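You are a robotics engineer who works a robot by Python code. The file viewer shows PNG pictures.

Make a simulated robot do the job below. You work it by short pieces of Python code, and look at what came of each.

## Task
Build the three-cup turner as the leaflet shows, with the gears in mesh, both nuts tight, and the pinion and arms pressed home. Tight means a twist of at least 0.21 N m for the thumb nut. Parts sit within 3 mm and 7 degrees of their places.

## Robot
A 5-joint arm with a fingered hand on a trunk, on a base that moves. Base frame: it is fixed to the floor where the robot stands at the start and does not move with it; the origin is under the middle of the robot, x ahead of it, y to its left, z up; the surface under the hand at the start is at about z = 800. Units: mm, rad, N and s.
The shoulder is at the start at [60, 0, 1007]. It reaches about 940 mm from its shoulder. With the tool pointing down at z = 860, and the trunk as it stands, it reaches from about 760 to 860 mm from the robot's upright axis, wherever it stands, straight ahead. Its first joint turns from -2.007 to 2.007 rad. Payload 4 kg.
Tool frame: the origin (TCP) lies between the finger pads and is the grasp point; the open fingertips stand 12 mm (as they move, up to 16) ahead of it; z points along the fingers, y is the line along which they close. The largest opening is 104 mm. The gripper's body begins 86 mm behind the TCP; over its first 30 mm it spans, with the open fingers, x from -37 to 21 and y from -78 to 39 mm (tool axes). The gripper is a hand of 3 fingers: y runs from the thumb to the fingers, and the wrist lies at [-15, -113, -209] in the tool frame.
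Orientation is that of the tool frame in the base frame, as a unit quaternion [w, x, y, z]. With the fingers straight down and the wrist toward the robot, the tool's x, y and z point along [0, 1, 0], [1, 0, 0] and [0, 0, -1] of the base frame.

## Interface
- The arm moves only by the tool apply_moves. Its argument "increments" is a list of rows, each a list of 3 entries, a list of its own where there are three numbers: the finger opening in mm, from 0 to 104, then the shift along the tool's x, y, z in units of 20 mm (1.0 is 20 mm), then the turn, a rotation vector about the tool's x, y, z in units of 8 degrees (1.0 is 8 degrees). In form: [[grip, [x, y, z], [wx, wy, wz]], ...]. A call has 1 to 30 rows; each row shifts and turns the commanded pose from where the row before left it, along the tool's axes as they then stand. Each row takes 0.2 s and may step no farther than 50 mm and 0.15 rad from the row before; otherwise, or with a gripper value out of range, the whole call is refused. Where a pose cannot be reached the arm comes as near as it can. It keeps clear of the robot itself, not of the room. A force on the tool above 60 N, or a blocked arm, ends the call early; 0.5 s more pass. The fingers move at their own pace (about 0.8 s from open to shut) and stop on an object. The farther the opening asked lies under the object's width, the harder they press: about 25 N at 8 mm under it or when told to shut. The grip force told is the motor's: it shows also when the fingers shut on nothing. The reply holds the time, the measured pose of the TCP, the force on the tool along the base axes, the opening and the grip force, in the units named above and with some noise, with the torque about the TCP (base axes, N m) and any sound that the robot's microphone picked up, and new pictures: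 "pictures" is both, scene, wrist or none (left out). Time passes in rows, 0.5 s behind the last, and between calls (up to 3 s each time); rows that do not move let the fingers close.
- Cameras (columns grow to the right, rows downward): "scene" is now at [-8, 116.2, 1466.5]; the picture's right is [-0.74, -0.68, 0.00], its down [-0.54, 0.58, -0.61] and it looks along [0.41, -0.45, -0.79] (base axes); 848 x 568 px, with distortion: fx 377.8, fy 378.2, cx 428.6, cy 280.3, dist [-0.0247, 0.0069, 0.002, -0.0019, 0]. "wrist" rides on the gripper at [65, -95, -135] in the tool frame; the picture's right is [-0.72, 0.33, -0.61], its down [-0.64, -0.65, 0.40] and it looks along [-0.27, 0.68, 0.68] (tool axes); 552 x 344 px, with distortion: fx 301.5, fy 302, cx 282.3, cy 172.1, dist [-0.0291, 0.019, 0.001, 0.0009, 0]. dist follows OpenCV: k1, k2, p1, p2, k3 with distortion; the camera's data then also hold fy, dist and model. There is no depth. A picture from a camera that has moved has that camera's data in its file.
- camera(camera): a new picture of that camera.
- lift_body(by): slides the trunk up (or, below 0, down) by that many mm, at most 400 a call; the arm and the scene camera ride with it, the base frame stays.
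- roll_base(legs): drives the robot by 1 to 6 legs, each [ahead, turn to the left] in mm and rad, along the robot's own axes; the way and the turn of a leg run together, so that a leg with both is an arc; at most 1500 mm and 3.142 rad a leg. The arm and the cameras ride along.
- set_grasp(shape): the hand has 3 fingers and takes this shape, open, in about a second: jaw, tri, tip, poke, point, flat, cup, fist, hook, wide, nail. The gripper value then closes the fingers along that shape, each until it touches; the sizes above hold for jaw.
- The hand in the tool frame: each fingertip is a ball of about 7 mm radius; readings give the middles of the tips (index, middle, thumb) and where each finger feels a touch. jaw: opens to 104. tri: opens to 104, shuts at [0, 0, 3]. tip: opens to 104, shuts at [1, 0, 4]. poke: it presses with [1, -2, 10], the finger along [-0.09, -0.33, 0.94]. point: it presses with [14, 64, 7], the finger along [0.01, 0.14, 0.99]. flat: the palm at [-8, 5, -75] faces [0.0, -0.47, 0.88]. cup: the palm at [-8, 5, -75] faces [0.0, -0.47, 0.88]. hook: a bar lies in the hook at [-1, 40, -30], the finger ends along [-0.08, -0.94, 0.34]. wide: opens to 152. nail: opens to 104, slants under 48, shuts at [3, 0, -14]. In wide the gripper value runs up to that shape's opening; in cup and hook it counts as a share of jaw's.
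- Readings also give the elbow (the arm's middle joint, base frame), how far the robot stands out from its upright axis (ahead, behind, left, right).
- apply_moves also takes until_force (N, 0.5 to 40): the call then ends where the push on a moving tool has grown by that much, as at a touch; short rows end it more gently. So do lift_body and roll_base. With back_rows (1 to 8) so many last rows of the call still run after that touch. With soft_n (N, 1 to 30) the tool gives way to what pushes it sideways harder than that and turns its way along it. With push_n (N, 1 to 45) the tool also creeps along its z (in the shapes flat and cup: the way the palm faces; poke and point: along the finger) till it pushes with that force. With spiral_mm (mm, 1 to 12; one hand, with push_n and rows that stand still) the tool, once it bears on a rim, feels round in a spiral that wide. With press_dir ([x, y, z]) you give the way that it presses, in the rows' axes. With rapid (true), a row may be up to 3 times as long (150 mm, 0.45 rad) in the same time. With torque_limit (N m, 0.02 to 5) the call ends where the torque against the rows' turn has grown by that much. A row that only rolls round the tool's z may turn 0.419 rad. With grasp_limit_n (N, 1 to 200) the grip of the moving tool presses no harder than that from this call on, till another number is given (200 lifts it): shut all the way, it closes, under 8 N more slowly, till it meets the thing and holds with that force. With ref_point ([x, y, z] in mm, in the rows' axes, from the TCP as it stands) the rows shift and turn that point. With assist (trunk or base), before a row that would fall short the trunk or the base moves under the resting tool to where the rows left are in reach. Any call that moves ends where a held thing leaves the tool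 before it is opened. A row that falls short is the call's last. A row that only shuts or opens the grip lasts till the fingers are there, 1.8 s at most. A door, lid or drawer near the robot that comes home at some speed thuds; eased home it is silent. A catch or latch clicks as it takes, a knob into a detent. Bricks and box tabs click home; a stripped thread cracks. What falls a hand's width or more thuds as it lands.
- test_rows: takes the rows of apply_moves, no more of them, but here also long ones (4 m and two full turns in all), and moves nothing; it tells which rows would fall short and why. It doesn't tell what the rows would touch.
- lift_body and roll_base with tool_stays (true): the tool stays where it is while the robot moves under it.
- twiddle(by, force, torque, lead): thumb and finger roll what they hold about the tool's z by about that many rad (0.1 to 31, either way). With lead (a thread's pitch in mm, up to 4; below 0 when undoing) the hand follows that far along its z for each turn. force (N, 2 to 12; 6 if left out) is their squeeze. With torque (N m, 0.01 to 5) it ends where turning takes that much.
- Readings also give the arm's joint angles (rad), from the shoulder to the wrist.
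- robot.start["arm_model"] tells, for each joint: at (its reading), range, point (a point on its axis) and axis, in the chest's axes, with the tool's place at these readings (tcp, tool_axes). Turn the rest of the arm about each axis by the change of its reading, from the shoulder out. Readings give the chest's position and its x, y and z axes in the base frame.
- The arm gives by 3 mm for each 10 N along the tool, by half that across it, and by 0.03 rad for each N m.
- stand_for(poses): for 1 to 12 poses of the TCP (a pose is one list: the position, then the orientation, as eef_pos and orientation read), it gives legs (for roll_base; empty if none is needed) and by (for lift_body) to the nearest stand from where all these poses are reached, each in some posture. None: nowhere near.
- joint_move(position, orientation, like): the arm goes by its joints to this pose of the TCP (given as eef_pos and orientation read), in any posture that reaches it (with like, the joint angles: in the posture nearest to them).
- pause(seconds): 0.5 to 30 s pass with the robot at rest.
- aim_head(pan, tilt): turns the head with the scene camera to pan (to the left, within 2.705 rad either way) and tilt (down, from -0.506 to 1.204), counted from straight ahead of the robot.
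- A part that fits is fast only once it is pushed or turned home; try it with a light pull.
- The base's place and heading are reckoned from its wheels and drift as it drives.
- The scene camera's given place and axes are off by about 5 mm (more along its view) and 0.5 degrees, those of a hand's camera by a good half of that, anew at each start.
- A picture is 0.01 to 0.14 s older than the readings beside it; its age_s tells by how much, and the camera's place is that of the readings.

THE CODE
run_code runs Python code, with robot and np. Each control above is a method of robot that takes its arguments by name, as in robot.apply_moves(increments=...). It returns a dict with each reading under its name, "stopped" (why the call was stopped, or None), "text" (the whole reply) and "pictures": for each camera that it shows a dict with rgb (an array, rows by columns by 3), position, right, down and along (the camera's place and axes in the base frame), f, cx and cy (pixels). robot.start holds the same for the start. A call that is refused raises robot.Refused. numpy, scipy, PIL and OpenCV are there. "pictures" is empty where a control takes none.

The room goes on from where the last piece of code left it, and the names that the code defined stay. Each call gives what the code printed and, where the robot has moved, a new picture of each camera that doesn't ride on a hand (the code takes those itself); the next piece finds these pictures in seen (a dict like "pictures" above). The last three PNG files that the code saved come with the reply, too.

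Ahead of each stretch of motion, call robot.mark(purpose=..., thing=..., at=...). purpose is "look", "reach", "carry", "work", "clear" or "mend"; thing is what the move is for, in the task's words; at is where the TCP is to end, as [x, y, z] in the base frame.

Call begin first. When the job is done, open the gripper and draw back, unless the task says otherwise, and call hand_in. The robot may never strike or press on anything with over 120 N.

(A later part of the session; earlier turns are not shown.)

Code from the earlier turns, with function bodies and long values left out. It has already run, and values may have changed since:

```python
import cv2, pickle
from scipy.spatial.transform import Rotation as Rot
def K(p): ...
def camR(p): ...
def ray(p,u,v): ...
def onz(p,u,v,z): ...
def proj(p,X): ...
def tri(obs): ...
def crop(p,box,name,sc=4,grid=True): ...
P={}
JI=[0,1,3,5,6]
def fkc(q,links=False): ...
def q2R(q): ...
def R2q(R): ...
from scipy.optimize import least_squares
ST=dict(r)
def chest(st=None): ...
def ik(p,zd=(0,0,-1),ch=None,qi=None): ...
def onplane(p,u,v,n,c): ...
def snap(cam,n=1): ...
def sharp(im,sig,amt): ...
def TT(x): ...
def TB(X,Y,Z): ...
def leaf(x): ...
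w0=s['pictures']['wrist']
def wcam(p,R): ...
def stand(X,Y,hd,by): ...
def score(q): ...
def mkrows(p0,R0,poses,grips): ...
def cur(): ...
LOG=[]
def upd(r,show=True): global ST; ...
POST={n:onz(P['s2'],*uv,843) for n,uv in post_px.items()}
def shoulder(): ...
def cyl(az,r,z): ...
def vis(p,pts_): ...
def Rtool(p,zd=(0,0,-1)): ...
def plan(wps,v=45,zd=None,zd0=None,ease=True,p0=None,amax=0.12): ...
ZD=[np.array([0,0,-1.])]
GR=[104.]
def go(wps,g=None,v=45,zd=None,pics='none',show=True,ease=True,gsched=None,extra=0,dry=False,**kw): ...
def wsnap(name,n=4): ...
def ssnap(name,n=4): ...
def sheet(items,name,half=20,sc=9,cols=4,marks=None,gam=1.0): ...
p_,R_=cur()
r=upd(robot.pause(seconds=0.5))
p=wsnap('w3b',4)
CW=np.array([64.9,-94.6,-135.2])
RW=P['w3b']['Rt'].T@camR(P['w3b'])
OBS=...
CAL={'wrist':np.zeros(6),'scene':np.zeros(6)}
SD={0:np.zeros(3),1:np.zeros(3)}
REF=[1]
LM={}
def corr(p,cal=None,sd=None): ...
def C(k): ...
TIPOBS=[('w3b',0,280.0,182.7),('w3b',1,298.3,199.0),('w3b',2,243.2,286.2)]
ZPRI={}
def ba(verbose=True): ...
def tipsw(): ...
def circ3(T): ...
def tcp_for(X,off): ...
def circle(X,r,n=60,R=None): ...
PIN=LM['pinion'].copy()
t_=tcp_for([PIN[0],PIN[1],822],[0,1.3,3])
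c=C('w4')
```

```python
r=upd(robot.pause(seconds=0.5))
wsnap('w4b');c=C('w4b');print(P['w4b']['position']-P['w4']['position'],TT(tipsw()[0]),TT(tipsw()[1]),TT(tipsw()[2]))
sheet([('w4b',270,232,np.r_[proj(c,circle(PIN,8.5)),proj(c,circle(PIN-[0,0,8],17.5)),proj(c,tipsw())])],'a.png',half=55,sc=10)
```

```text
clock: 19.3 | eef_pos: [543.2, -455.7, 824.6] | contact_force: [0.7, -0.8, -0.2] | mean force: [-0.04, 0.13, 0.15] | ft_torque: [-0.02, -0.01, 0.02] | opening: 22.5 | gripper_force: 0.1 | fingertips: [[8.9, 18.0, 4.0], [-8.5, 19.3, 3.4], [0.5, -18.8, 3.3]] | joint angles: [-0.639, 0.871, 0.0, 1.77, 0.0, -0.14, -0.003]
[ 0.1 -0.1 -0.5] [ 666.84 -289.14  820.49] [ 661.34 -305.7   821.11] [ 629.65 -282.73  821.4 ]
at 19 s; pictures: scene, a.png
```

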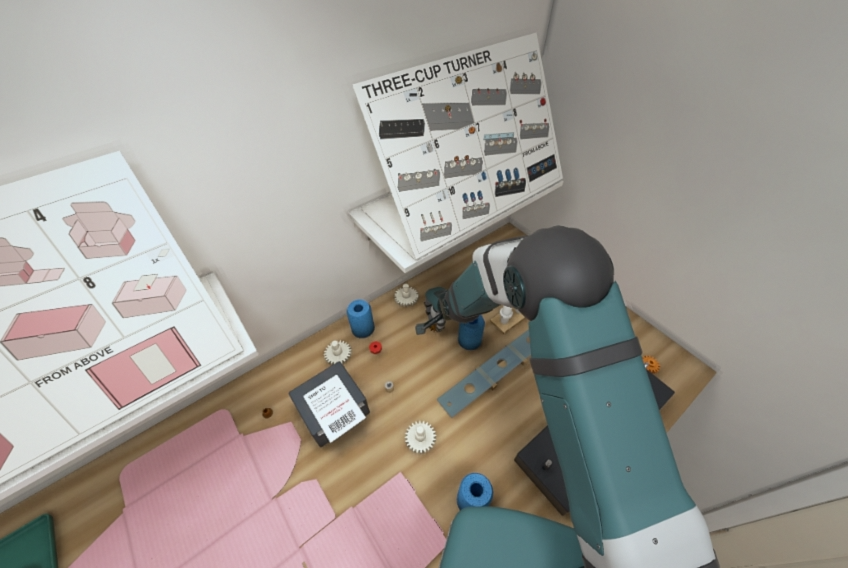

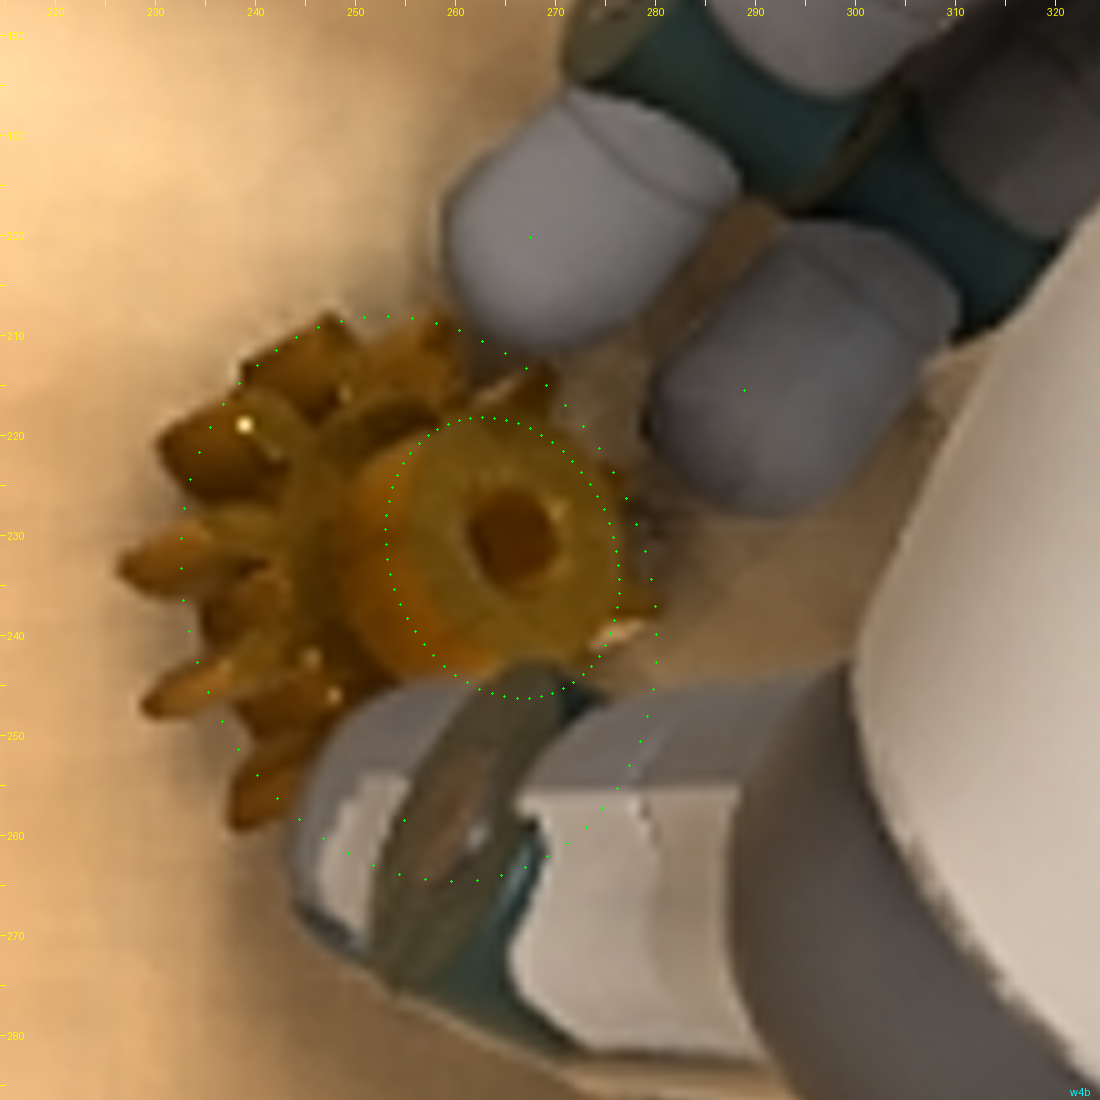

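```python
crop(P['w4b'],(150,30,330,180),'a.png',7)
OBS['pinion'].append(('w4b',266.3,229.5))
TIPOBS+= [('w4b',0,269.7,200.5),('w4b',1,290.3,217.0)]
ba()
print(tri([(C(k),u,v) for k,u,v in OBS['pinion'] if k in('w2','w3','w4b')]))
```

```text
cal {'wrist': array([-0.55,  0.65,  0.95, -1.42, -1.65, -2.32]), 'scene': array([ 0.8 , -1.5 ,  5.88, -7.77,  0.49,  0.18])} {0: array([  1.27,   0.83, -28.04]), 1: array([0., 0., 0.])} sig [0.61 0.69 1.28 2.37 2.28 1.53 1.54 1.54 0.71 1.78 1.59 0.66] rms 0.6830919744425497
pinion [ 649.02 -291.38  816.34] +- [0.9 1.7 2.3] {'w3': [0.6, -1.4], 'w4b': [-0.6, 1.4]}
g1top [ 774.04 -293.38  843.03] +- [2.5 2.4 2.8] {}
sp2 [ 683.81 -345.63  818.24] +- [0.9 1.9 2.1] {}
nutL [ 690.16 -137.43  812.91] +- [1.3 1.  2.2] {}
aRt [ 249.83 -484.56  858.52] +- [0.7 1.7 2.3] {}
aMt [ 252.05 -384.75  858.17] +- [0.7 1.2 2.6] {}
iRt [ 250.87 -434.82  861.53] +- [0.7 1.3 2. ] {}
orR [ 243.32 -609.89  816.08] +- [0.9 2.8 3.1] {}
sRt [ 248.05 -547.58  876.16] +- [ 3.4 10.2 13.1] {}
plHR [ 462.96 -497.03  815.18] +- [1.1 2.1 2.7] {}
plBR [ 463.4  -437.33  816.8 ] +- [1.  1.6 2.2] {}
foam1 [ 563.43 -329.07  886.73] +- [1.5 2.2 2.7] {}
foam2 [ 759.76 -145.55  885.48] +- [1.7 1.  1.8] {}
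baseFR [ 296.52 -564.07  841.43] +- [0.7 2.7 3.1] {}
baseNR [ 174.48 -559.25  843.32] +- [1.  2.1 2.5] {}
shelfFL [ 632.15 -199.21 1094.69] +- [1.8 1.7 1.8] {}
shelfFLb [ 629.27 -197.1  1085.54] +- [1.7 1.6 1.7] {}
corner [ 131.79 -723.94  794.44] +- [1.2 3.2 3.1] {'w0': [-0.3, 3.2]}
bushR [ 712.01 -547.2   812.66] +- [2.4 4.1 3.7] {}
nutR [ 683.31 -477.1   811.07] +- [2.1 3.4 3.4] {}
aLt [ 255.15 -287.02  851.04] +- [1.3 2.5 5.8] {}
arm1 [ 552.55 -438.46  933.07] +- [1.3 2.6 2.4] {}
sp1 [ 585.03 -104.5   818.84] +- [2.  1.6 3.4] {}
bushL [702.37 131.   818.42] +- [3.1 1.  3.8] {}
[('tip0', [-1.2, -0.6]), ('tip1', [0.7, 0.3]), ('tip2', [2.2, 0.5]), ('tip0', [-1.4, 0.0]), ('tip1', [-0.5, -1.3])]
(array([ 543.42, -452.8 ,  822.68]), [array([ 0.04, -0.65]), array([-0.04, -0.43]), array([0.06, 1.47])])
at 19 s; pictures: a.png
```

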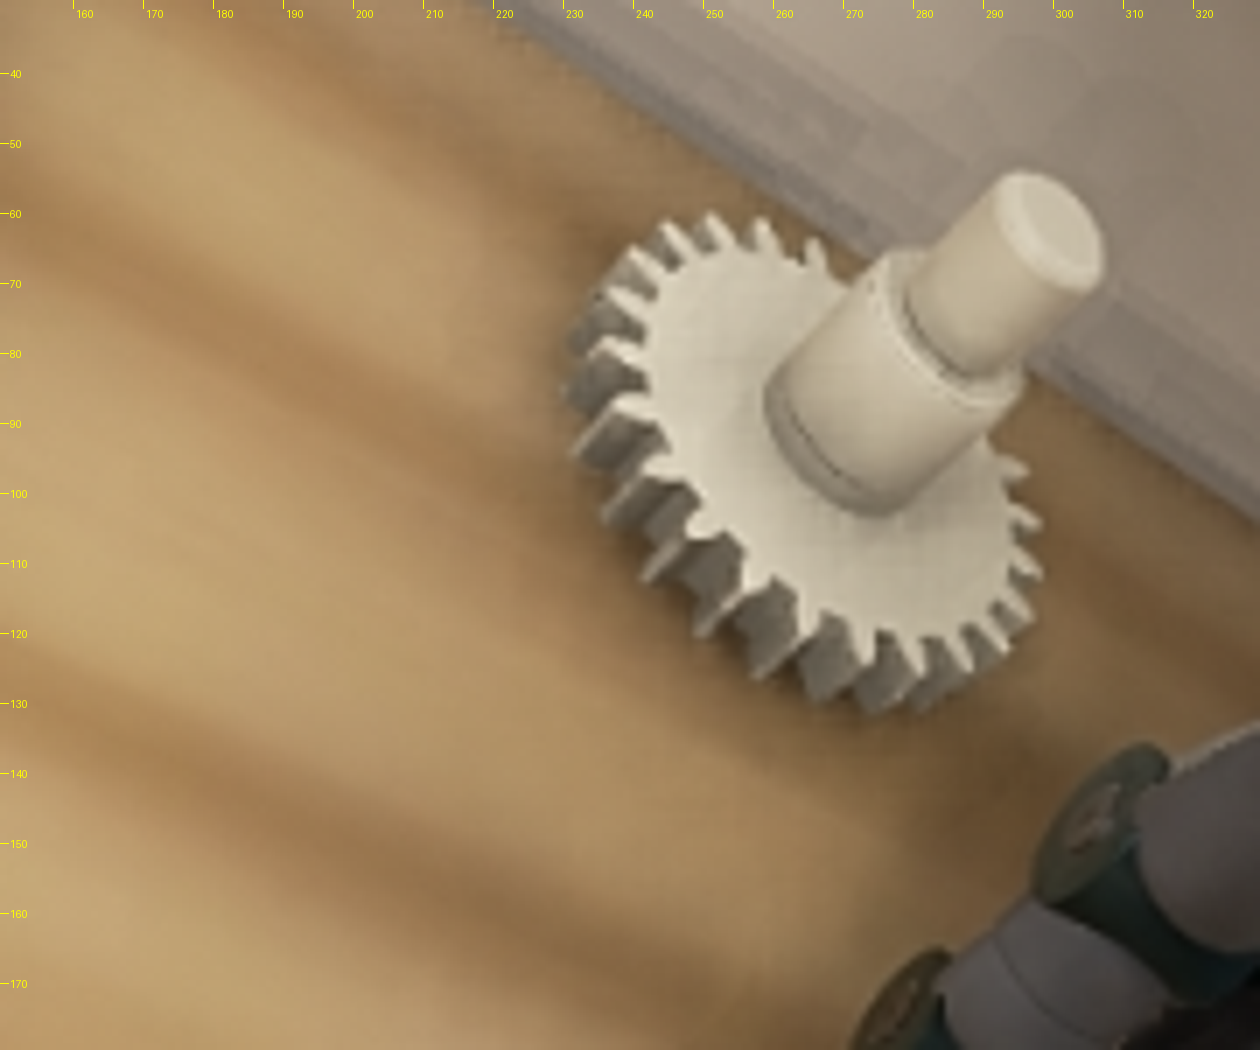

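```python
OBS['g1top'].append(('w4b',299.6,62.5))
for n in ('g1top','pinion'):
    for k,u,v in OBS[n]:
        if k[0]=='w': print(n,k,(proj(C(k),LM[n])[0]-[u,v]),TT(onz(C(k),u,v,LM[n][2])))
for k in ('w2','w3','w3b','w4','w4b'):
    p=P[k];print(k,p['Rt'].T@(p['position']-p['tcp']),np.degrees(Rot.from_matrix(p['Rt'].T@camR(p)@RW.T).as_rotvec()))
for L in LOG[-7:]:
    q=np.array(L['joint angles'])[JI];a,R=fkc(q);c=np.array(L['chest position']);Rc=np.array(L['chest axes']).T
    print(L['clock'],np.array(L['eef_pos'])-(c+Rc@a),L['chest position'],L['chest axes'])
```

```text
g1top w3 [-0.21 -0.42] [ 773.71 -293.61  843.03]
g1top w2 [0.32 0.54] [ 774.61 -292.88  843.03]
g1top w4b [-1.52  2.1 ] [ 777.67 -294.9   843.03]
pinion w3 [ 0.62 -1.44] [ 647.97 -291.04  816.34]
pinion w2 [ 0.67 -0.07] [ 648.74 -290.66  816.34]
pinion w0 [-0.36 -0.3 ] [ 648.63 -291.69  816.34]
pinion w4b [-0.59  1.37] [ 649.97 -291.75  816.34]
w2 [  64.64  -93.24 -135.27] [-0.15  0.31  0.  ]
w3 [  64.76  -94.79 -135.19] [-0.12  0.05  0.01]
w3b [  64.89  -94.43 -135.29] [0. 0. 0.]
w4 [  63.89  -93.94 -135.52] [-0.09  0.21  0.06]
w4b [  63.83  -94.02 -135.52] [-0.09  0.21  0.06]
9.9 [ 0.36 -0.36  0.26] [49.0, -35.7, 1136.9] [[0.2556, -0.9668, 0.0], [0.9668, 0.2556, 0.0], [0.0, 0.0, 1.0]]
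12.8 [-1.12 -0.28  0.03] [49.0, -35.8, 1136.9] [[0.2556, -0.9668, -0.0001], [0.9668, 0.2556, 0.0], [0.0001, -0.0001, 1.0]]
15.6 [-1.01  0.75  0.43] [49.2, -35.8, 1136.9] [[0.2556, -0.9668, -0.0001], [0.9668, 0.2556, -0.0002], [0.0002, 0.0, 1.0]]
17.3 [ 0.54 -0.46  0.25] [49.0, -35.7, 1136.9] [[0.2556, -0.9668, 0.0001], [0.9668, 0.2556, -0.0001], [0.0001, 0.0001, 1.0]]
17.8 [ 0.34 -0.13 -0.09] [49.2, -35.8, 1136.9] [[0.2556, -0.9668, 0.0], [0.9668, 0.2556, -0.0002], [0.0002, 0.0, 1.0]]
18.8 [0.78 0.09 0.29] [49.2, -35.7, 1136.9] [[0.2556, -0.9668, 0.0], [0.9668, 0.2556, -0.0002], [0.0002, 0.0001, 1.0]]
19.3 [ 1.14 -0.07  0.82] [49.2, -35.8, 1136.9] [[0.2556, -0.9668, -0.0001], [0.9668, 0.2556, -0.0002], [0.0002, 0.0, 1.0]]
at 19 s; pictures: none, as the robot has not moved
```

```python
def rel(steps,g=None,show=True,pics='none',**kw):
    """steps: list of base-frame displacements; keeps the tool on the arm's reachable orientation"""
    p,R=cur();g=GR[0] if g is None else g
    R0=Rtool(p,ZD[0]);poses=[];pp=p.copy()
    for d in steps: pp=pp+np.array(d,float);poses.append((pp,Rtool(pp,ZD[0])))
    rows=mkrows(p,R0,poses,g)
    r=robot.apply_moves(increments=rows,pictures=pics,**kw);upd(r,show);GR[0]=rows[-1][0]
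    if show: print('  at',TT(cur()[0]),'moved',TT(cur()[0]-p),'tilt',np.degrees(TT(cur()[1][:,2]-ZD[0]))[:2],'stopped',r['stopped'])
    return r
def dn(n,d=1.): return [[0,0,-d]]*n
Z=[0,0,0]
r=rel([TB(1.5,-.8,-2.5)]+dn(7,1),until_force=2)
```

```text
clock: 20.8 | eef_pos: [544.2, -458.0, 818.2] | contact_force: [0.1, -0.2, 2.2] | ft_torque: [-0.01, 0.0, 0.01] | opening: 22.0 | gripper_force: 0.0 | fingertips: [[8.9, 18.9, 4.3], [-9.0, 18.5, 4.2], [0.5, -18.8, 3.3]] | touch: [[10.1, 15.0, 8.9], -, [3.0, -16.1, 9.6]] | joint angles: [-0.639, 0.885, 0.0, 1.761, 0.0, -0.145, -0.003] | joints allow a turn about the tool's z of: [0.0, 0.0] | stopped in row 5: the force on the tool changed by as much as was asked; the commanded pose now lies on the row's line, as far along as the tool got
  at [ 648.41 -292.37  818.2 ] moved [ 1.59 -1.94 -6.4 ] tilt [-0.32  0.02] stopped stopped in row 5: the force on the tool changed by as much as was asked; the commanded pose now lies on the row's line, as far along as the tool got
at 21 s; pictures: scene
```

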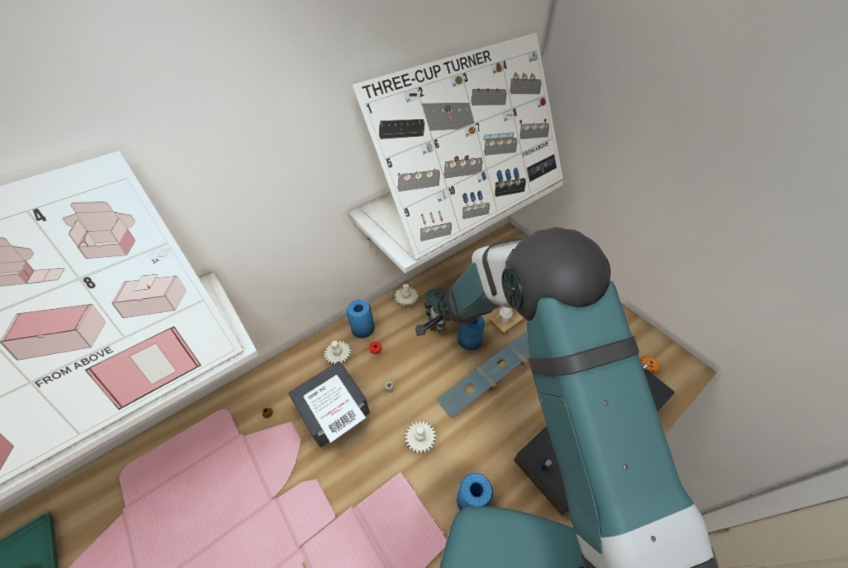

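```python
r=rel([[0,0,1.5],Z,Z,Z],g=[22,17,0,0],grasp_limit_n=15)
def look(name,X=None,half=55,sc=10,marks=None,fn='a.png',gam=1.0,n=4):
    wsnap(name,n);c=C(name);X=cur()[0] if X is None else X;u,v=proj(c,X)[0]
    m=proj(c,tipsw() if marks is None else np.r_[tipsw(),marks])
    sheet([(name,u,v,m)],fn,half=half,sc=sc,gam=gam)
look('w5')
print(circ3(np.array(ST['fingertips'])))
```

```text
clock: 22.2 | eef_pos: [540.6, -457.1, 820.3] | contact_force: [0.0, 0.9, 0.3] | mean force: [-0.03, 0.08, 0.35] | ft_torque: [0.03, -0.03, 0.02] | opening: 18.9 | gripper_force: 12.0 | fingertips: [[7.8, 16.1, 3.3], [-9.3, 17.3, 3.9], [1.1, -13.8, 1.6]] | touch: [[9.2, 16.0, 11.4], [-6.5, 14.6, 11.0], [3.2, -16.1, 10.9]] | joint angles: [-0.637, 0.881, 0.0, 1.766, 0.0, -0.147, -0.005] | joints allow a turn about the tool's z of: [0.0, 0.0]
  at [ 644.7  -292.48  820.3 ] moved [-3.71 -0.12  2.1 ] tilt [-0.33 -0.14] stopped None
(array([-1.74,  2.54]), np.float64(16.5835715397575))
at 22 s; pictures: scene, a.png
```

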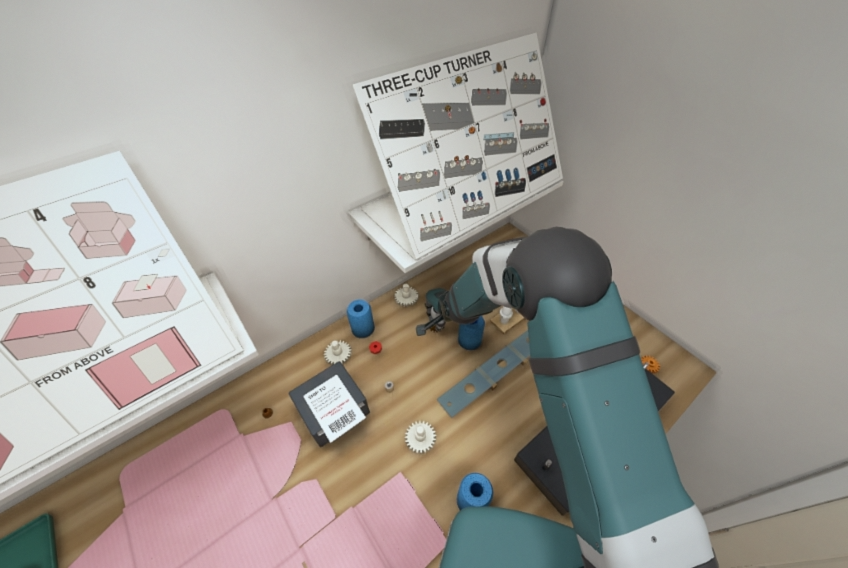

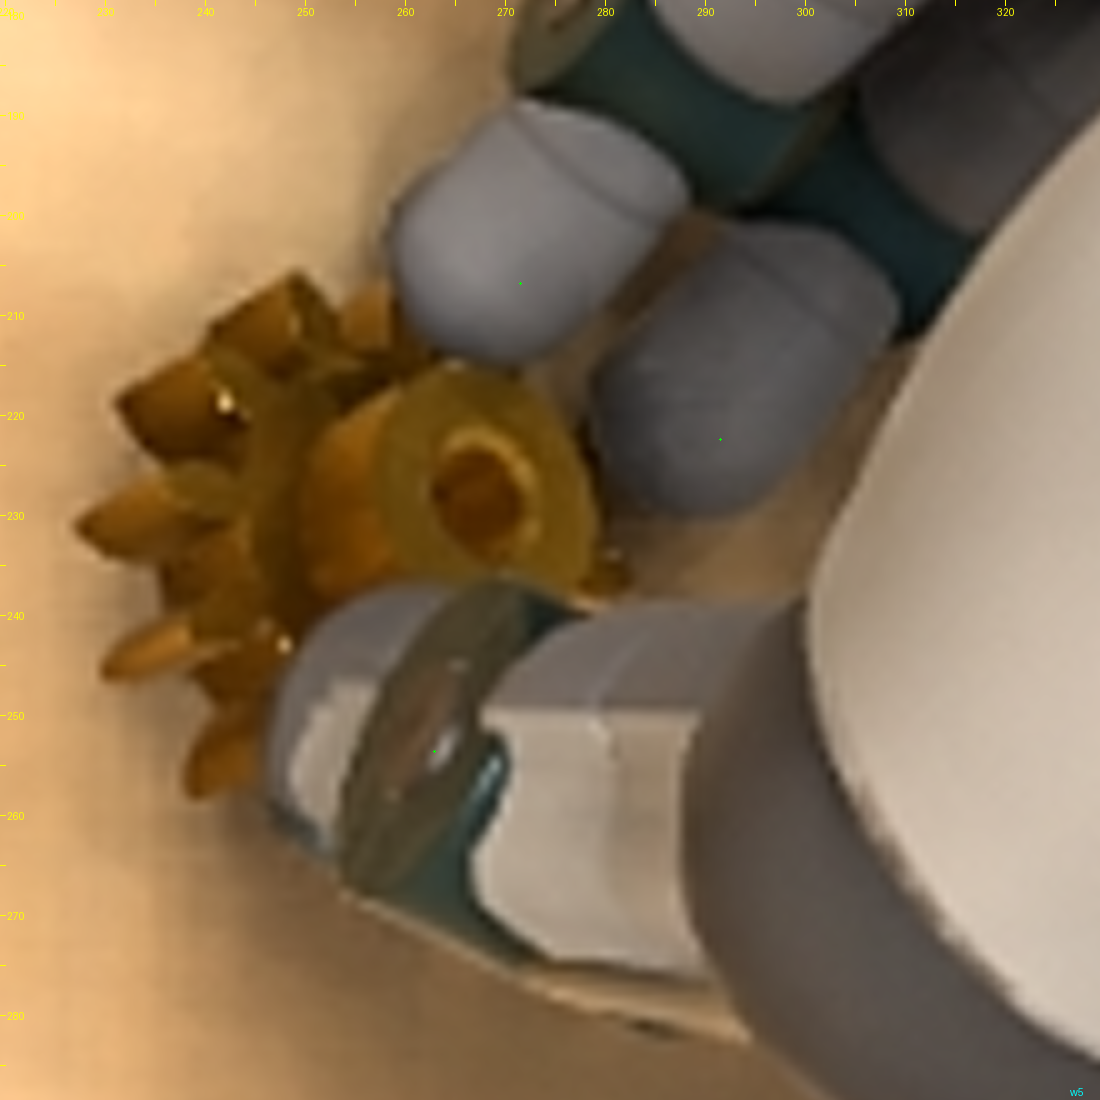

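```python
def fkpose(L):
    q=np.array(L['joint angles'])[JI];a,R=fkc(q);c=np.array(L['chest position']);Rc=np.array(L['chest axes']).T
    return c+Rc@a,Rc@R
for L in LOG[-6:]:
    a,R=fkpose(L);print(L['clock'],'eef',TT(np.array(L['eef_pos'])),'fk',TT(a),np.degrees(Rot.from_matrix(R.T@q2R(L['orientation'])).as_rotvec()))
for k in ('w3','w3b','w4','w4b','w5'):
    p=P[k];Rt=camR(p)@RW.T;print(k,TT(p['position']-Rt@CW),p['Rt'].T@(p['position']-p['tcp']),np.degrees(Rot.from_matrix(p['Rt'].T@Rt).as_rotvec()))
for i in range(3):
    p=robot.camera(camera='wrist')['pictures']['wrist'];print(p['position'],p['along'].tolist(),p['age_s'])
# does the world look shifted between w4b and w5?
def match(k1,k2,u,v,half=12,srch=25,guess=None):
    a=P[k1]['f32'];b=P[k2]['f32'];g=guess if guess is not None else (u,v);gu,gv=int(round(g[0])),int(round(g[1]))
    t=cv2.getRectSubPix(a,(2*half+1,2*half+1),(float(u),float(v)));w=cv2.getRectSubPix(b,(2*(half+srch)+1,)*2,(float(gu),float(gv)))
    m=cv2.matchTemplate(w,t,cv2.TM_CCOEFF_NORMED);j,i=np.unravel_index(m.argmax(),m.shape)
    def sub(a,b,c):return .5*(a-c)/(a-2*b+c)
    return gu-srch+i+sub(*m[j,i-1:i+2]),gv-srch+j+sub(*m[j-1:j+2,i]),m.max()
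for u,v,z in [(299.6,62.5,843),(245,100,808)]:
    X=onz(C('w4b'),u,v,z);print(match('w4b','w5',u,v),proj(C('w5'),X))
```

```text
17.3 eef [ 651.51 -291.18  859.5 ] fk [ 650.87 -290.88  859.25] [-0.05  0.13 -0.02]
17.8 eef [ 651.79 -291.1   859.3 ] fk [ 651.44 -291.07  859.39] [-0.09  0.18 -0.02]
18.8 eef [ 646.6  -290.39  825.1 ] fk [ 645.87 -290.68  824.81] [0.   0.   0.01]
19.3 eef [ 646.82 -290.43  824.6 ] fk [ 645.7  -290.67  823.78] [-0.   -0.    0.01]
20.8 eef [ 648.41 -292.37  818.2 ] fk [ 646.71 -291.14  818.87] [ 0.01 -0.    0.01]
22.2 eef [ 644.7  -292.48  820.3 ] fk [ 645.5  -291.9   819.87] [ 0.01 -0.08 -0.01]
w3 [ 651.58 -291.25  859.64] [  64.76  -94.79 -135.19] [-0.12  0.05  0.01]
w3b [ 651.95 -291.17  859.39] [  64.89  -94.43 -135.29] [ 0. -0. -0.]
w4 [ 647.12 -291.28  825.34] [  63.89  -93.94 -135.52] [-0.09  0.21  0.06]
w4b [ 647.26 -291.32  824.83] [  63.83  -94.02 -135.52] [-0.09  0.21  0.06]
w5 [ 647.01 -291.67  820.2 ] [  65.79  -93.05 -135.29] [-0.13  0.34  0.04]
[ 509.5 -347.6  955.7] [0.3652, -0.6345, -0.6812] 0.034
[ 509.5 -347.6  955.7] [0.3652, -0.6345, -0.6812] 0.034
[ 509.5 -347.6  955.7] [0.3652, -0.6345, -0.6812] 0.034
(np.float64(302.26696226000786), np.float64(57.38278245925903), np.float32(0.97366625)) [[303.15  58.29]]
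(np.float64(247.07669935375452), np.float64(95.88530687242746), np.float32(0.9855697)) [[247.86  96.17]]
at 22 s; pictures: none, as the robot has not moved
```

```python
ks=['w1','w2','w3','w3b','w4','w5'];RW=Rot.from_matrix([P[k]['Rt'].T@camR(P[k]) for k in ks]).mean().as_matrix();CW=np.array([65,-94.6,-135.3]);print(RW.T)
def pose_from(p):
    R=camR(p)@RW.T;return np.array(p['position'])-R@CW,R
for k,p in P.items():
    if p['cam']=='wrist':p['tcp'],p['Rt']=pose_from(p)
CUR=[None]
def cur():
    if CUR[0] is None: CUR[0]=pose_from(robot.camera(camera='wrist')['pictures']['wrist'])
    return CUR[0][0].copy(),CUR[0][1].copy()
_upd=upd
def upd(r,show=True):
    CUR[0]=None;return _upd(r,show)
TIPOBS+=[('w5',0,269.5,203.5),('w5',1,289.5,219.5),('w5',2,260,250.5)]
ZPRI['pinion']=(817,1)
ba(False)
def toolcam():
    p=dict(w0);p['position']=CW.copy();p['right'],p['down'],p['along']=RW.T;p['cam']='wrist';p['stand']=-1;return corr(p)
tc=toolcam()
print(proj(tc,ST['fingertips']),proj(tc,P['w4b']['tips']))
for z in (2,3,4): print(onz(tc,268.5,227.5,z))
print(TT(LM['pinion']),TT(onz(C('w5'),268.5,227.5,817)),TT(onz(C('w4b'),266.3,229.5,817)))
```

```text
[[-0.72  0.33 -0.61]
 [-0.64 -0.65  0.4 ]
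 [-0.27  0.68  0.68]]
cal {'wrist': array([ 0.37,  0.93,  1.06, -1.21, -2.11, -1.8 ]), 'scene': array([ 1.6 , -1.51,  5.77, -7.45,  0.49,  0.42])} {0: array([  1.49,   0.78, -28.19]), 1: array([0., 0., 0.])} sig [0.47 0.62 1.04 2.32 2.03 1.48 1.52 1.54 0.7  1.77 1.57 0.66] rms 0.6794655008148563
[[269.69 203.6 ]
 [289.62 219.24]
 [260.87 249.81]] [[268.83 200.64]
 [290.21 215.84]
 [256.42 258.83]]
[2.39 1.02 2.  ]
[1.94 1.72 3.  ]
[1.49 2.42 4.  ]
[ 648.75 -292.    816.95] [ 648.96 -291.02  817.  ] [ 649.7  -292.32  817.  ]
at 22 s; pictures: none, as the robot has not moved
```

```python
robot.mark(purpose='carry',thing='pinion',at=[float(x) for x in POST['m']+[0,0,30]])
r=rel([Z,[0,0,1],[0,0,3],[0,0,6],[0,0,8]],g=0,grasp_limit_n=25)
look('w6')
print(circ3(np.array(ST['fingertips'])))
```

```text
clock: 24.1 | eef_pos: [543.9, -457.6, 840.3] | contact_force: [-0.7, 0.0, 0.2] | ft_torque: [-0.05, -0.01, -0.01] | opening: 0.5 | gripper_force: 0.0 | fingertips: [[8.9, 8.9, 4.6], [-8.4, 8.0, 4.2], [0.1, -6.2, 3.3]] | joint angles: [-0.639, 0.836, 0.0, 1.777, 0.0, -0.112, -0.003] | joints allow a turn about the tool's z of: [0.0, 0.0] | stopped in row 5: the held thing left the tool; the commanded pose is now the measured one
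  at [ 648.2  -292.51  839.38] moved [ 1.62 -0.46 19.24] tilt [-0.33 -0.02] stopped stopped in row 5: the held thing left the tool; the commanded pose is now the measured one
(array([0.5 , 3.68]), np.float64(9.890285305228113))
at 24 s; pictures: scene, a.png
```

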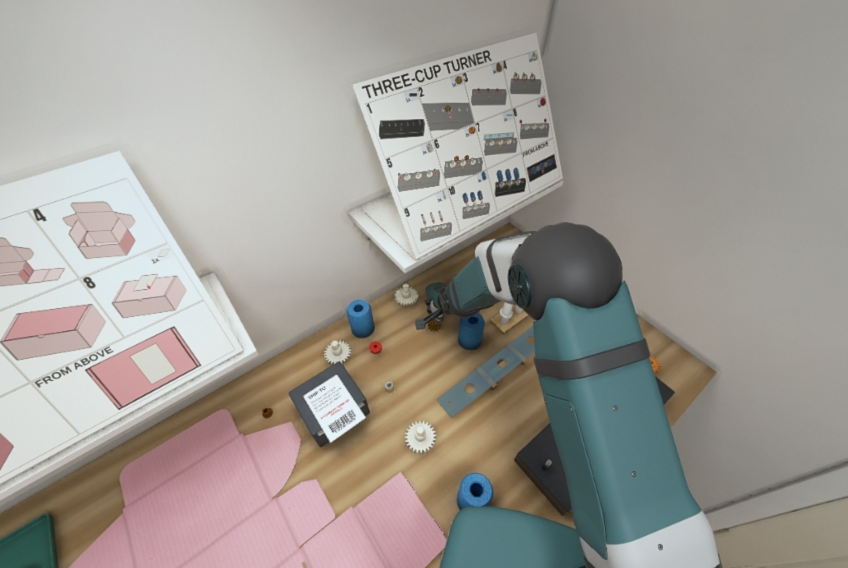

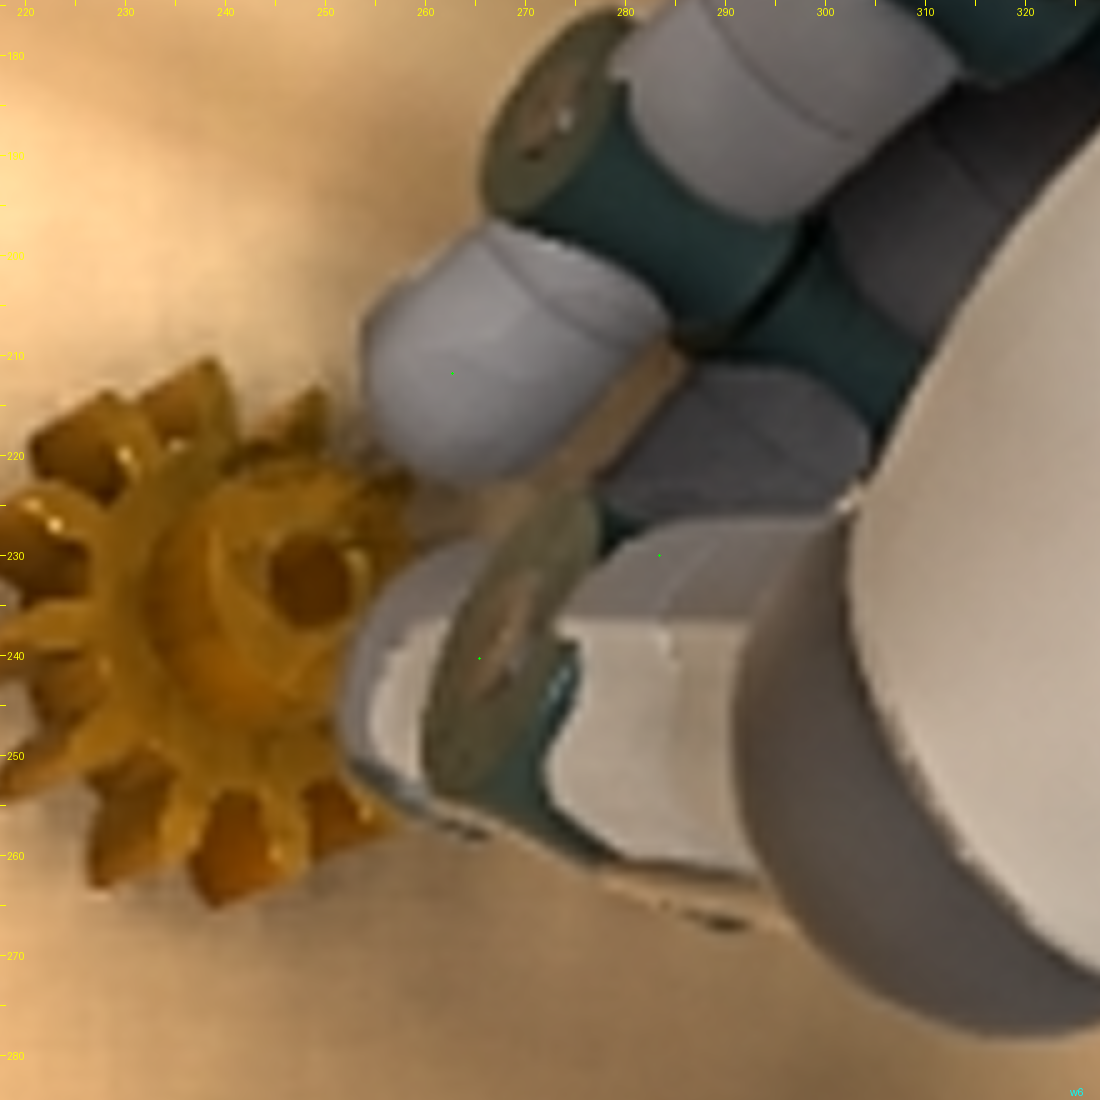

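```python
robot.mark(purpose='mend',thing='pinion',at=[float(x) for x in LM['pinion']])
print(TT(onz(C('w6'),248.8,232,817)))
upd(robot.set_grasp(shape='nail'))
r=rel([Z,Z,Z,Z],g=[60,40,30,28])
look('w7',X=cur()[0]+[0,0,12],half=70,sc=8)
```

```text
[ 652.66 -289.86  817.  ]
clock: 25.0 | eef_pos: [543.8, -457.6, 840.2] | contact_force: [0.0, 0.2, 0.3] | ft_torque: [-0.02, 0.02, 0.01] | opening: 97.3 | gripper_force: 0.1 | fingertips: [[2.5, 56.3, 3.1], [-8.8, -5.1, -44.5], [0.5, -54.0, 3.1]] | joint angles: [-0.639, 0.836, 0.0, 1.777, 0.0, -0.112, -0.003]
clock: 29.2 | eef_pos: [543.9, -457.6, 840.2] | contact_force: [-0.4, -0.4, 0.2] | mean force: [0.02, -0.05, -0.02] | ft_torque: [-0.03, -0.01, -0.01] | opening: 26.2 | gripper_force: 0.1 | fingertips: [[3.1, 18.1, -13.5], [-9.0, -3.9, -49.0], [1.6, -21.0, -16.2]] | joint angles: [-0.639, 0.836, 0.0, 1.777, 0.0, -0.112, -0.003] | joints allow a turn about the tool's z of: [0.0, 0.0]
  at [ 648.21 -292.51  839.29] moved [ 0. -0.  0.] tilt [-0.33 -0.03] stopped None
at 29 s; pictures: scene, a.png
```

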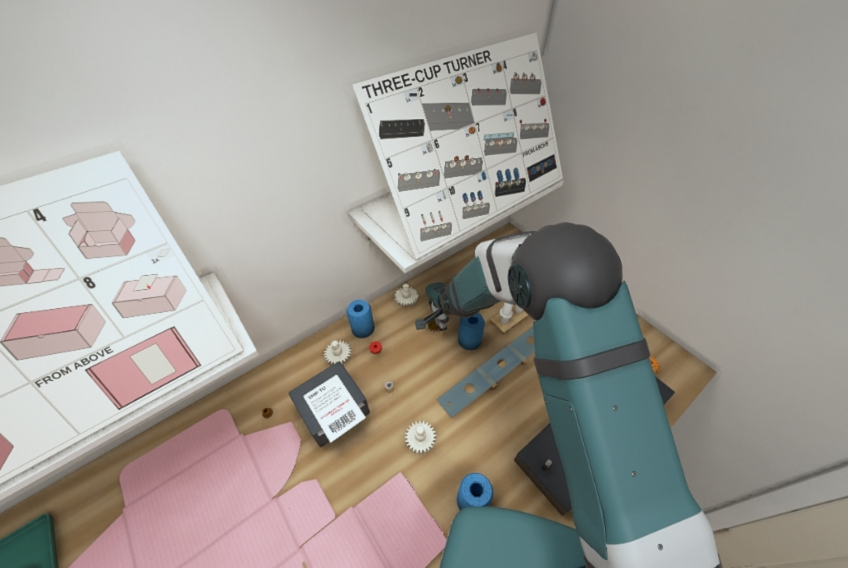

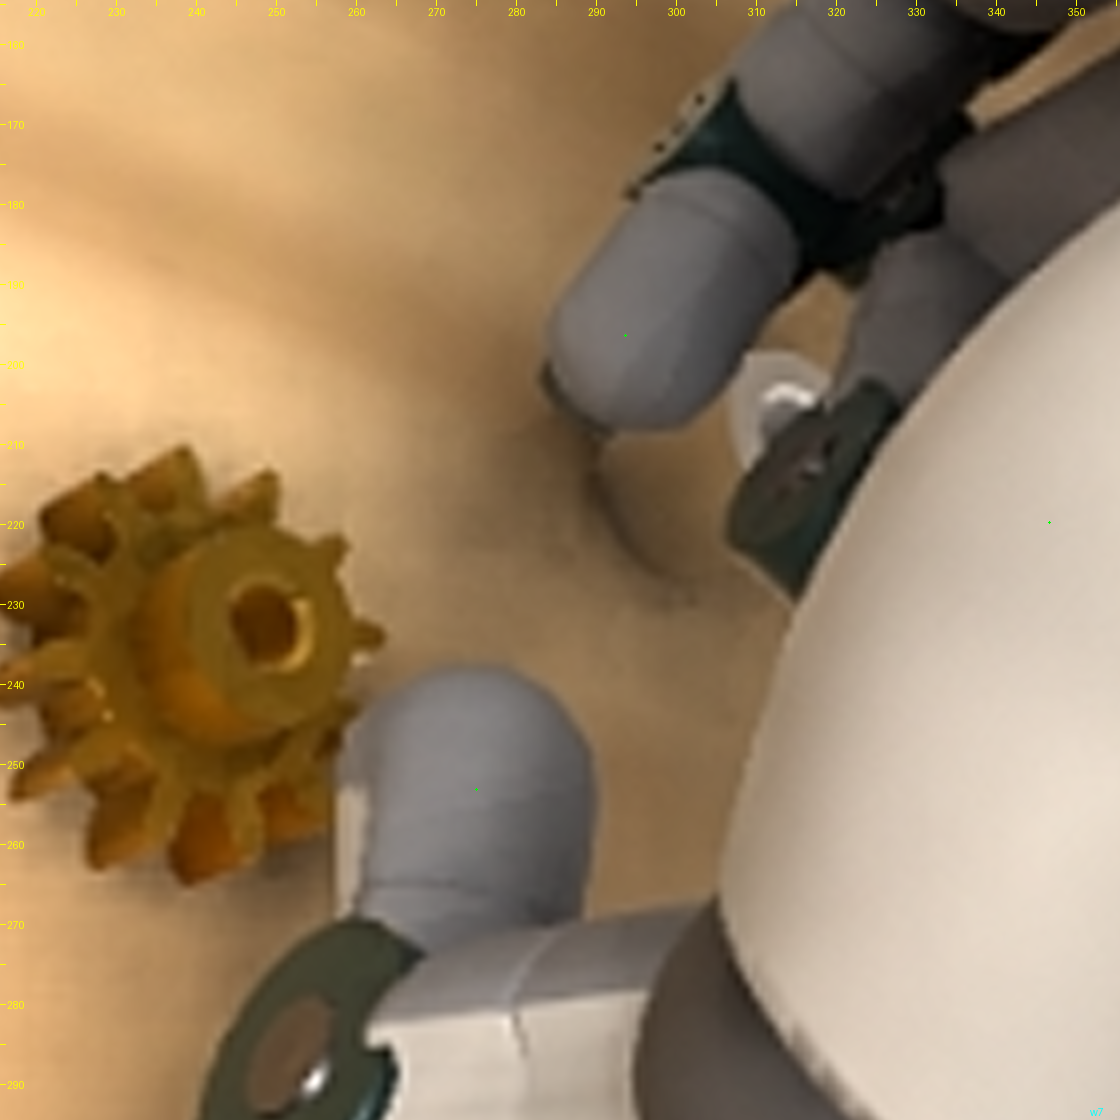

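```python
PIN=onz(C('w7'),248.9,232.6,817);print(TT(PIN))
t_=tcp_for([PIN[0],PIN[1],826],[2.5,-1.2,-14])
print(TT(t_))
go([t_+[0,0,12],t_],g=24,v=12)
look('w8',X=PIN,marks=circle(PIN,8.5))
```

```text
[ 652.26 -289.92  817.  ]
[ 652.4  -292.68  812.  ]
clock: 30.6 | eef_pos: [546.4, -459.4, 812.7] | contact_force: [0.3, 0.5, -0.4] | ft_torque: [0.02, 0.0, -0.01] | opening: 24.7 | gripper_force: 0.1 | fingertips: [[1.3, 19.4, -14.4], [-9.0, -4.9, -46.6], [2.7, -19.8, -15.6]] | joint angles: [-0.641, 0.909, 0.0, 1.735, 0.0, -0.143, -0.002] | joints allow a turn about the tool's z of: [0.0, 0.0]
  at [ 652.08 -292.52  812.13] err [-0.32  0.17  0.13] rot err [ 0.28 -0.08 -0.1 ] stopped None
at 31 s; pictures: scene, a.png
```

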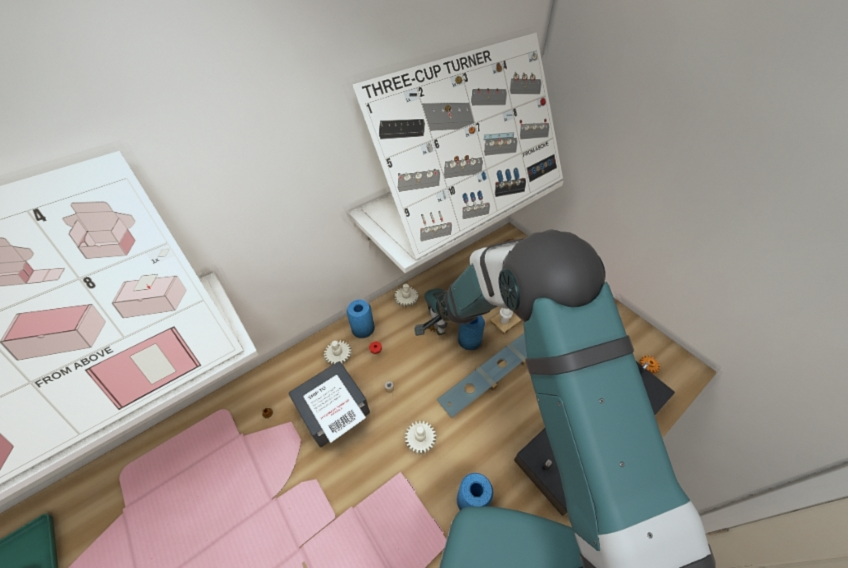

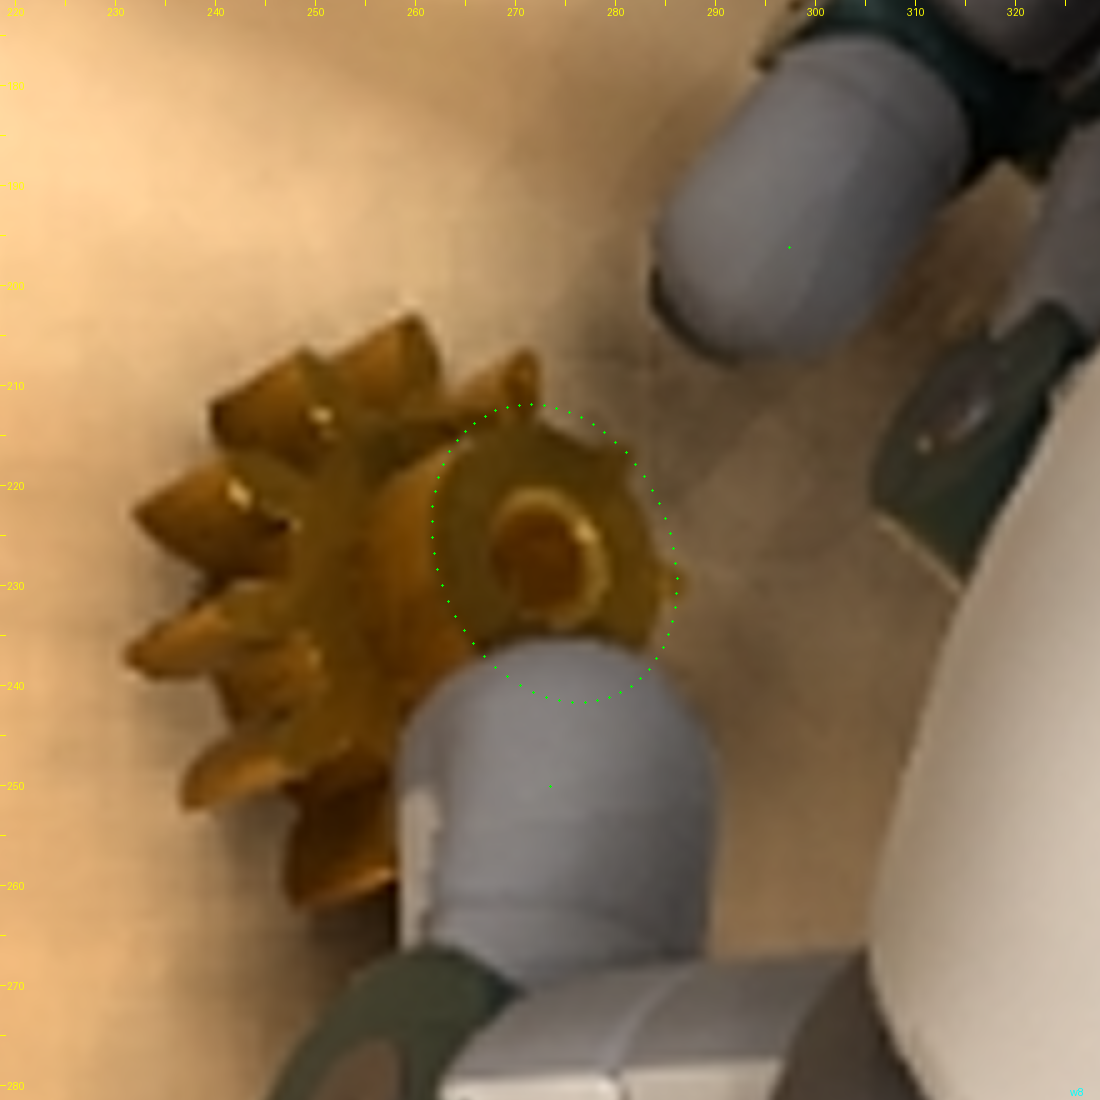

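```python
r=rel([TB(-.7,.3,-4),[0,0,-3]]+dn(8,1.2),until_force=2.5)
r=rel([Z,Z,Z],g=0,grasp_limit_n=6,push_n=3)
look('w9',X=PIN,marks=circle(PIN,8))
```

```text
clock: 32.5 | eef_pos: [547.6, -458.8, 801.6] | contact_force: [0.6, -0.7, 0.4] | ft_torque: [0.02, 0.02, 0.01] | opening: 24.3 | gripper_force: 0.1 | fingertips: [[1.3, 19.4, -14.4], [-9.0, -4.9, -46.6], [2.7, -19.8, -15.6]] | touch: [[6.8, 16.2, -6.4], -, [-0.1, -17.3, -8.2]] | joint angles: [-0.641, 0.934, 0.0, 1.726, 0.0, -0.159, -0.002] | joints allow a turn about the tool's z of: [0.0, 0.0] | stopped in row 7: the force on the tool changed by as much as was asked; the commanded pose now lies on the row's line, as far along as the tool got
  at [ 652.86 -292.43  801.8 ] moved [  0.78   0.09 -10.32] tilt [-0.21  0.16] stopped stopped in row 7: the force on the tool changed by as much as was asked; the commanded pose now lies on the row's line, as far along as the tool got
clock: 34.9 | eef_pos: [545.1, -457.1, 801.0] | contact_force: [-0.8, 0.9, 4.3] | mean force: [-1.09, 0.84, 3.69] | ft_torque: [-0.01, -0.04, 0.0] | opening: 15.4 | gripper_force: 6.5 | fingertips: [[2.9, 13.1, -14.9], [-9.5, -2.7, -58.8], [2.5, -13.9, -16.3]] | touch: [[5.4, 9.8, -12.2], -, [0.8, -8.7, -13.7]] | joint angles: [-0.641, 0.934, 0.0, 1.731, 0.0, -0.164, -0.002] | joints allow a turn about the tool's z of: [0.0, 0.0]
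  at [ 650.69 -292.17  799.8 ] moved [-2.17  0.26 -2.01] tilt [-0.21  0.1 ] stopped None
at 35 s; pictures: scene, a.png
```

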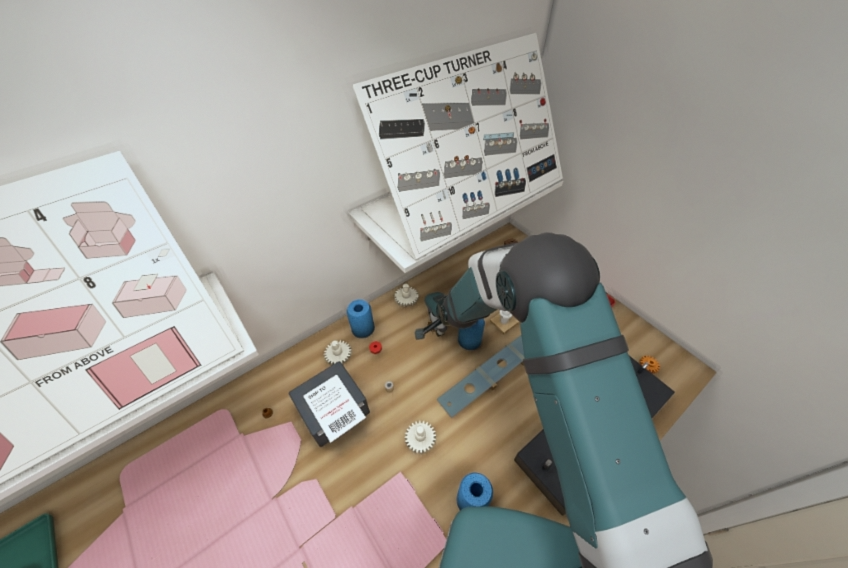

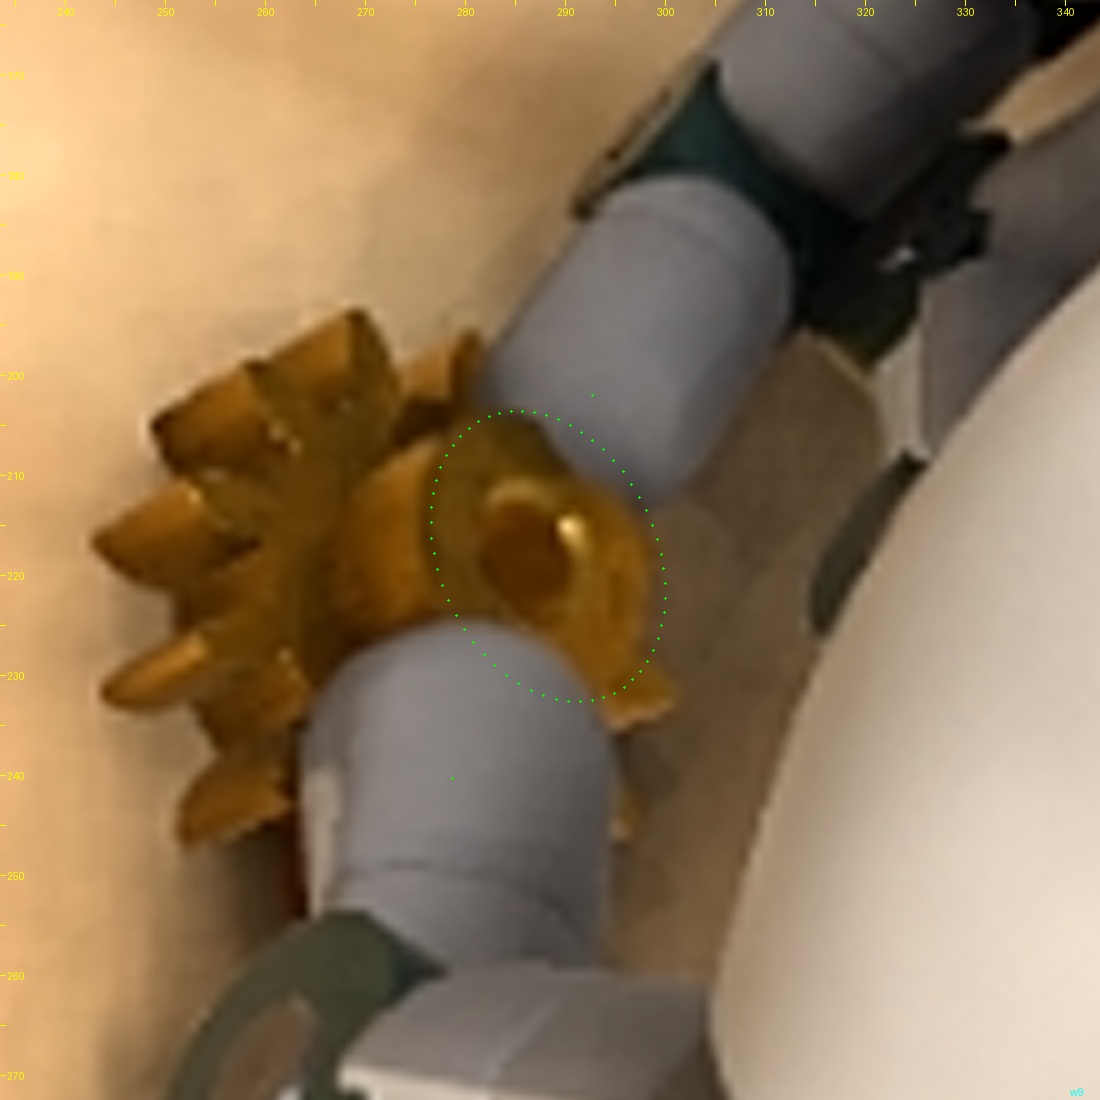

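```python
robot.mark(purpose='carry',thing='pinion',at=[float(x) for x in POST['m']+[0,0,20]])
r=rel([[0,0,4]]+[[0,0,8]]*4,g=0)
look('w10',X=cur()[0]+[0,0,14])
```

```text
clock: 36.4 | eef_pos: [546.8, -458.5, 837.3] | contact_force: [0.7, 0.0, 0.0] | ft_torque: [-0.02, 0.0, 0.03] | opening: 12.2 | gripper_force: 5.7 | fingertips: [[3.7, 12.8, -14.7], [-9.5, -2.7, -58.8], [1.5, -12.4, -15.3]] | touch: [[2.5, 8.4, -14.5], -, [2.4, -7.1, -15.7]] | joint angles: [-0.641, 0.846, 0.0, 1.763, 0.0, -0.108, -0.002] | joints allow a turn about the tool's z of: [0.0, 0.0]
  at [ 651.26 -292.17  837.32] moved [ 0.57 -0.   37.52] tilt [-0.22  0.14] stopped None
at 36 s; pictures: scene, a.png
```

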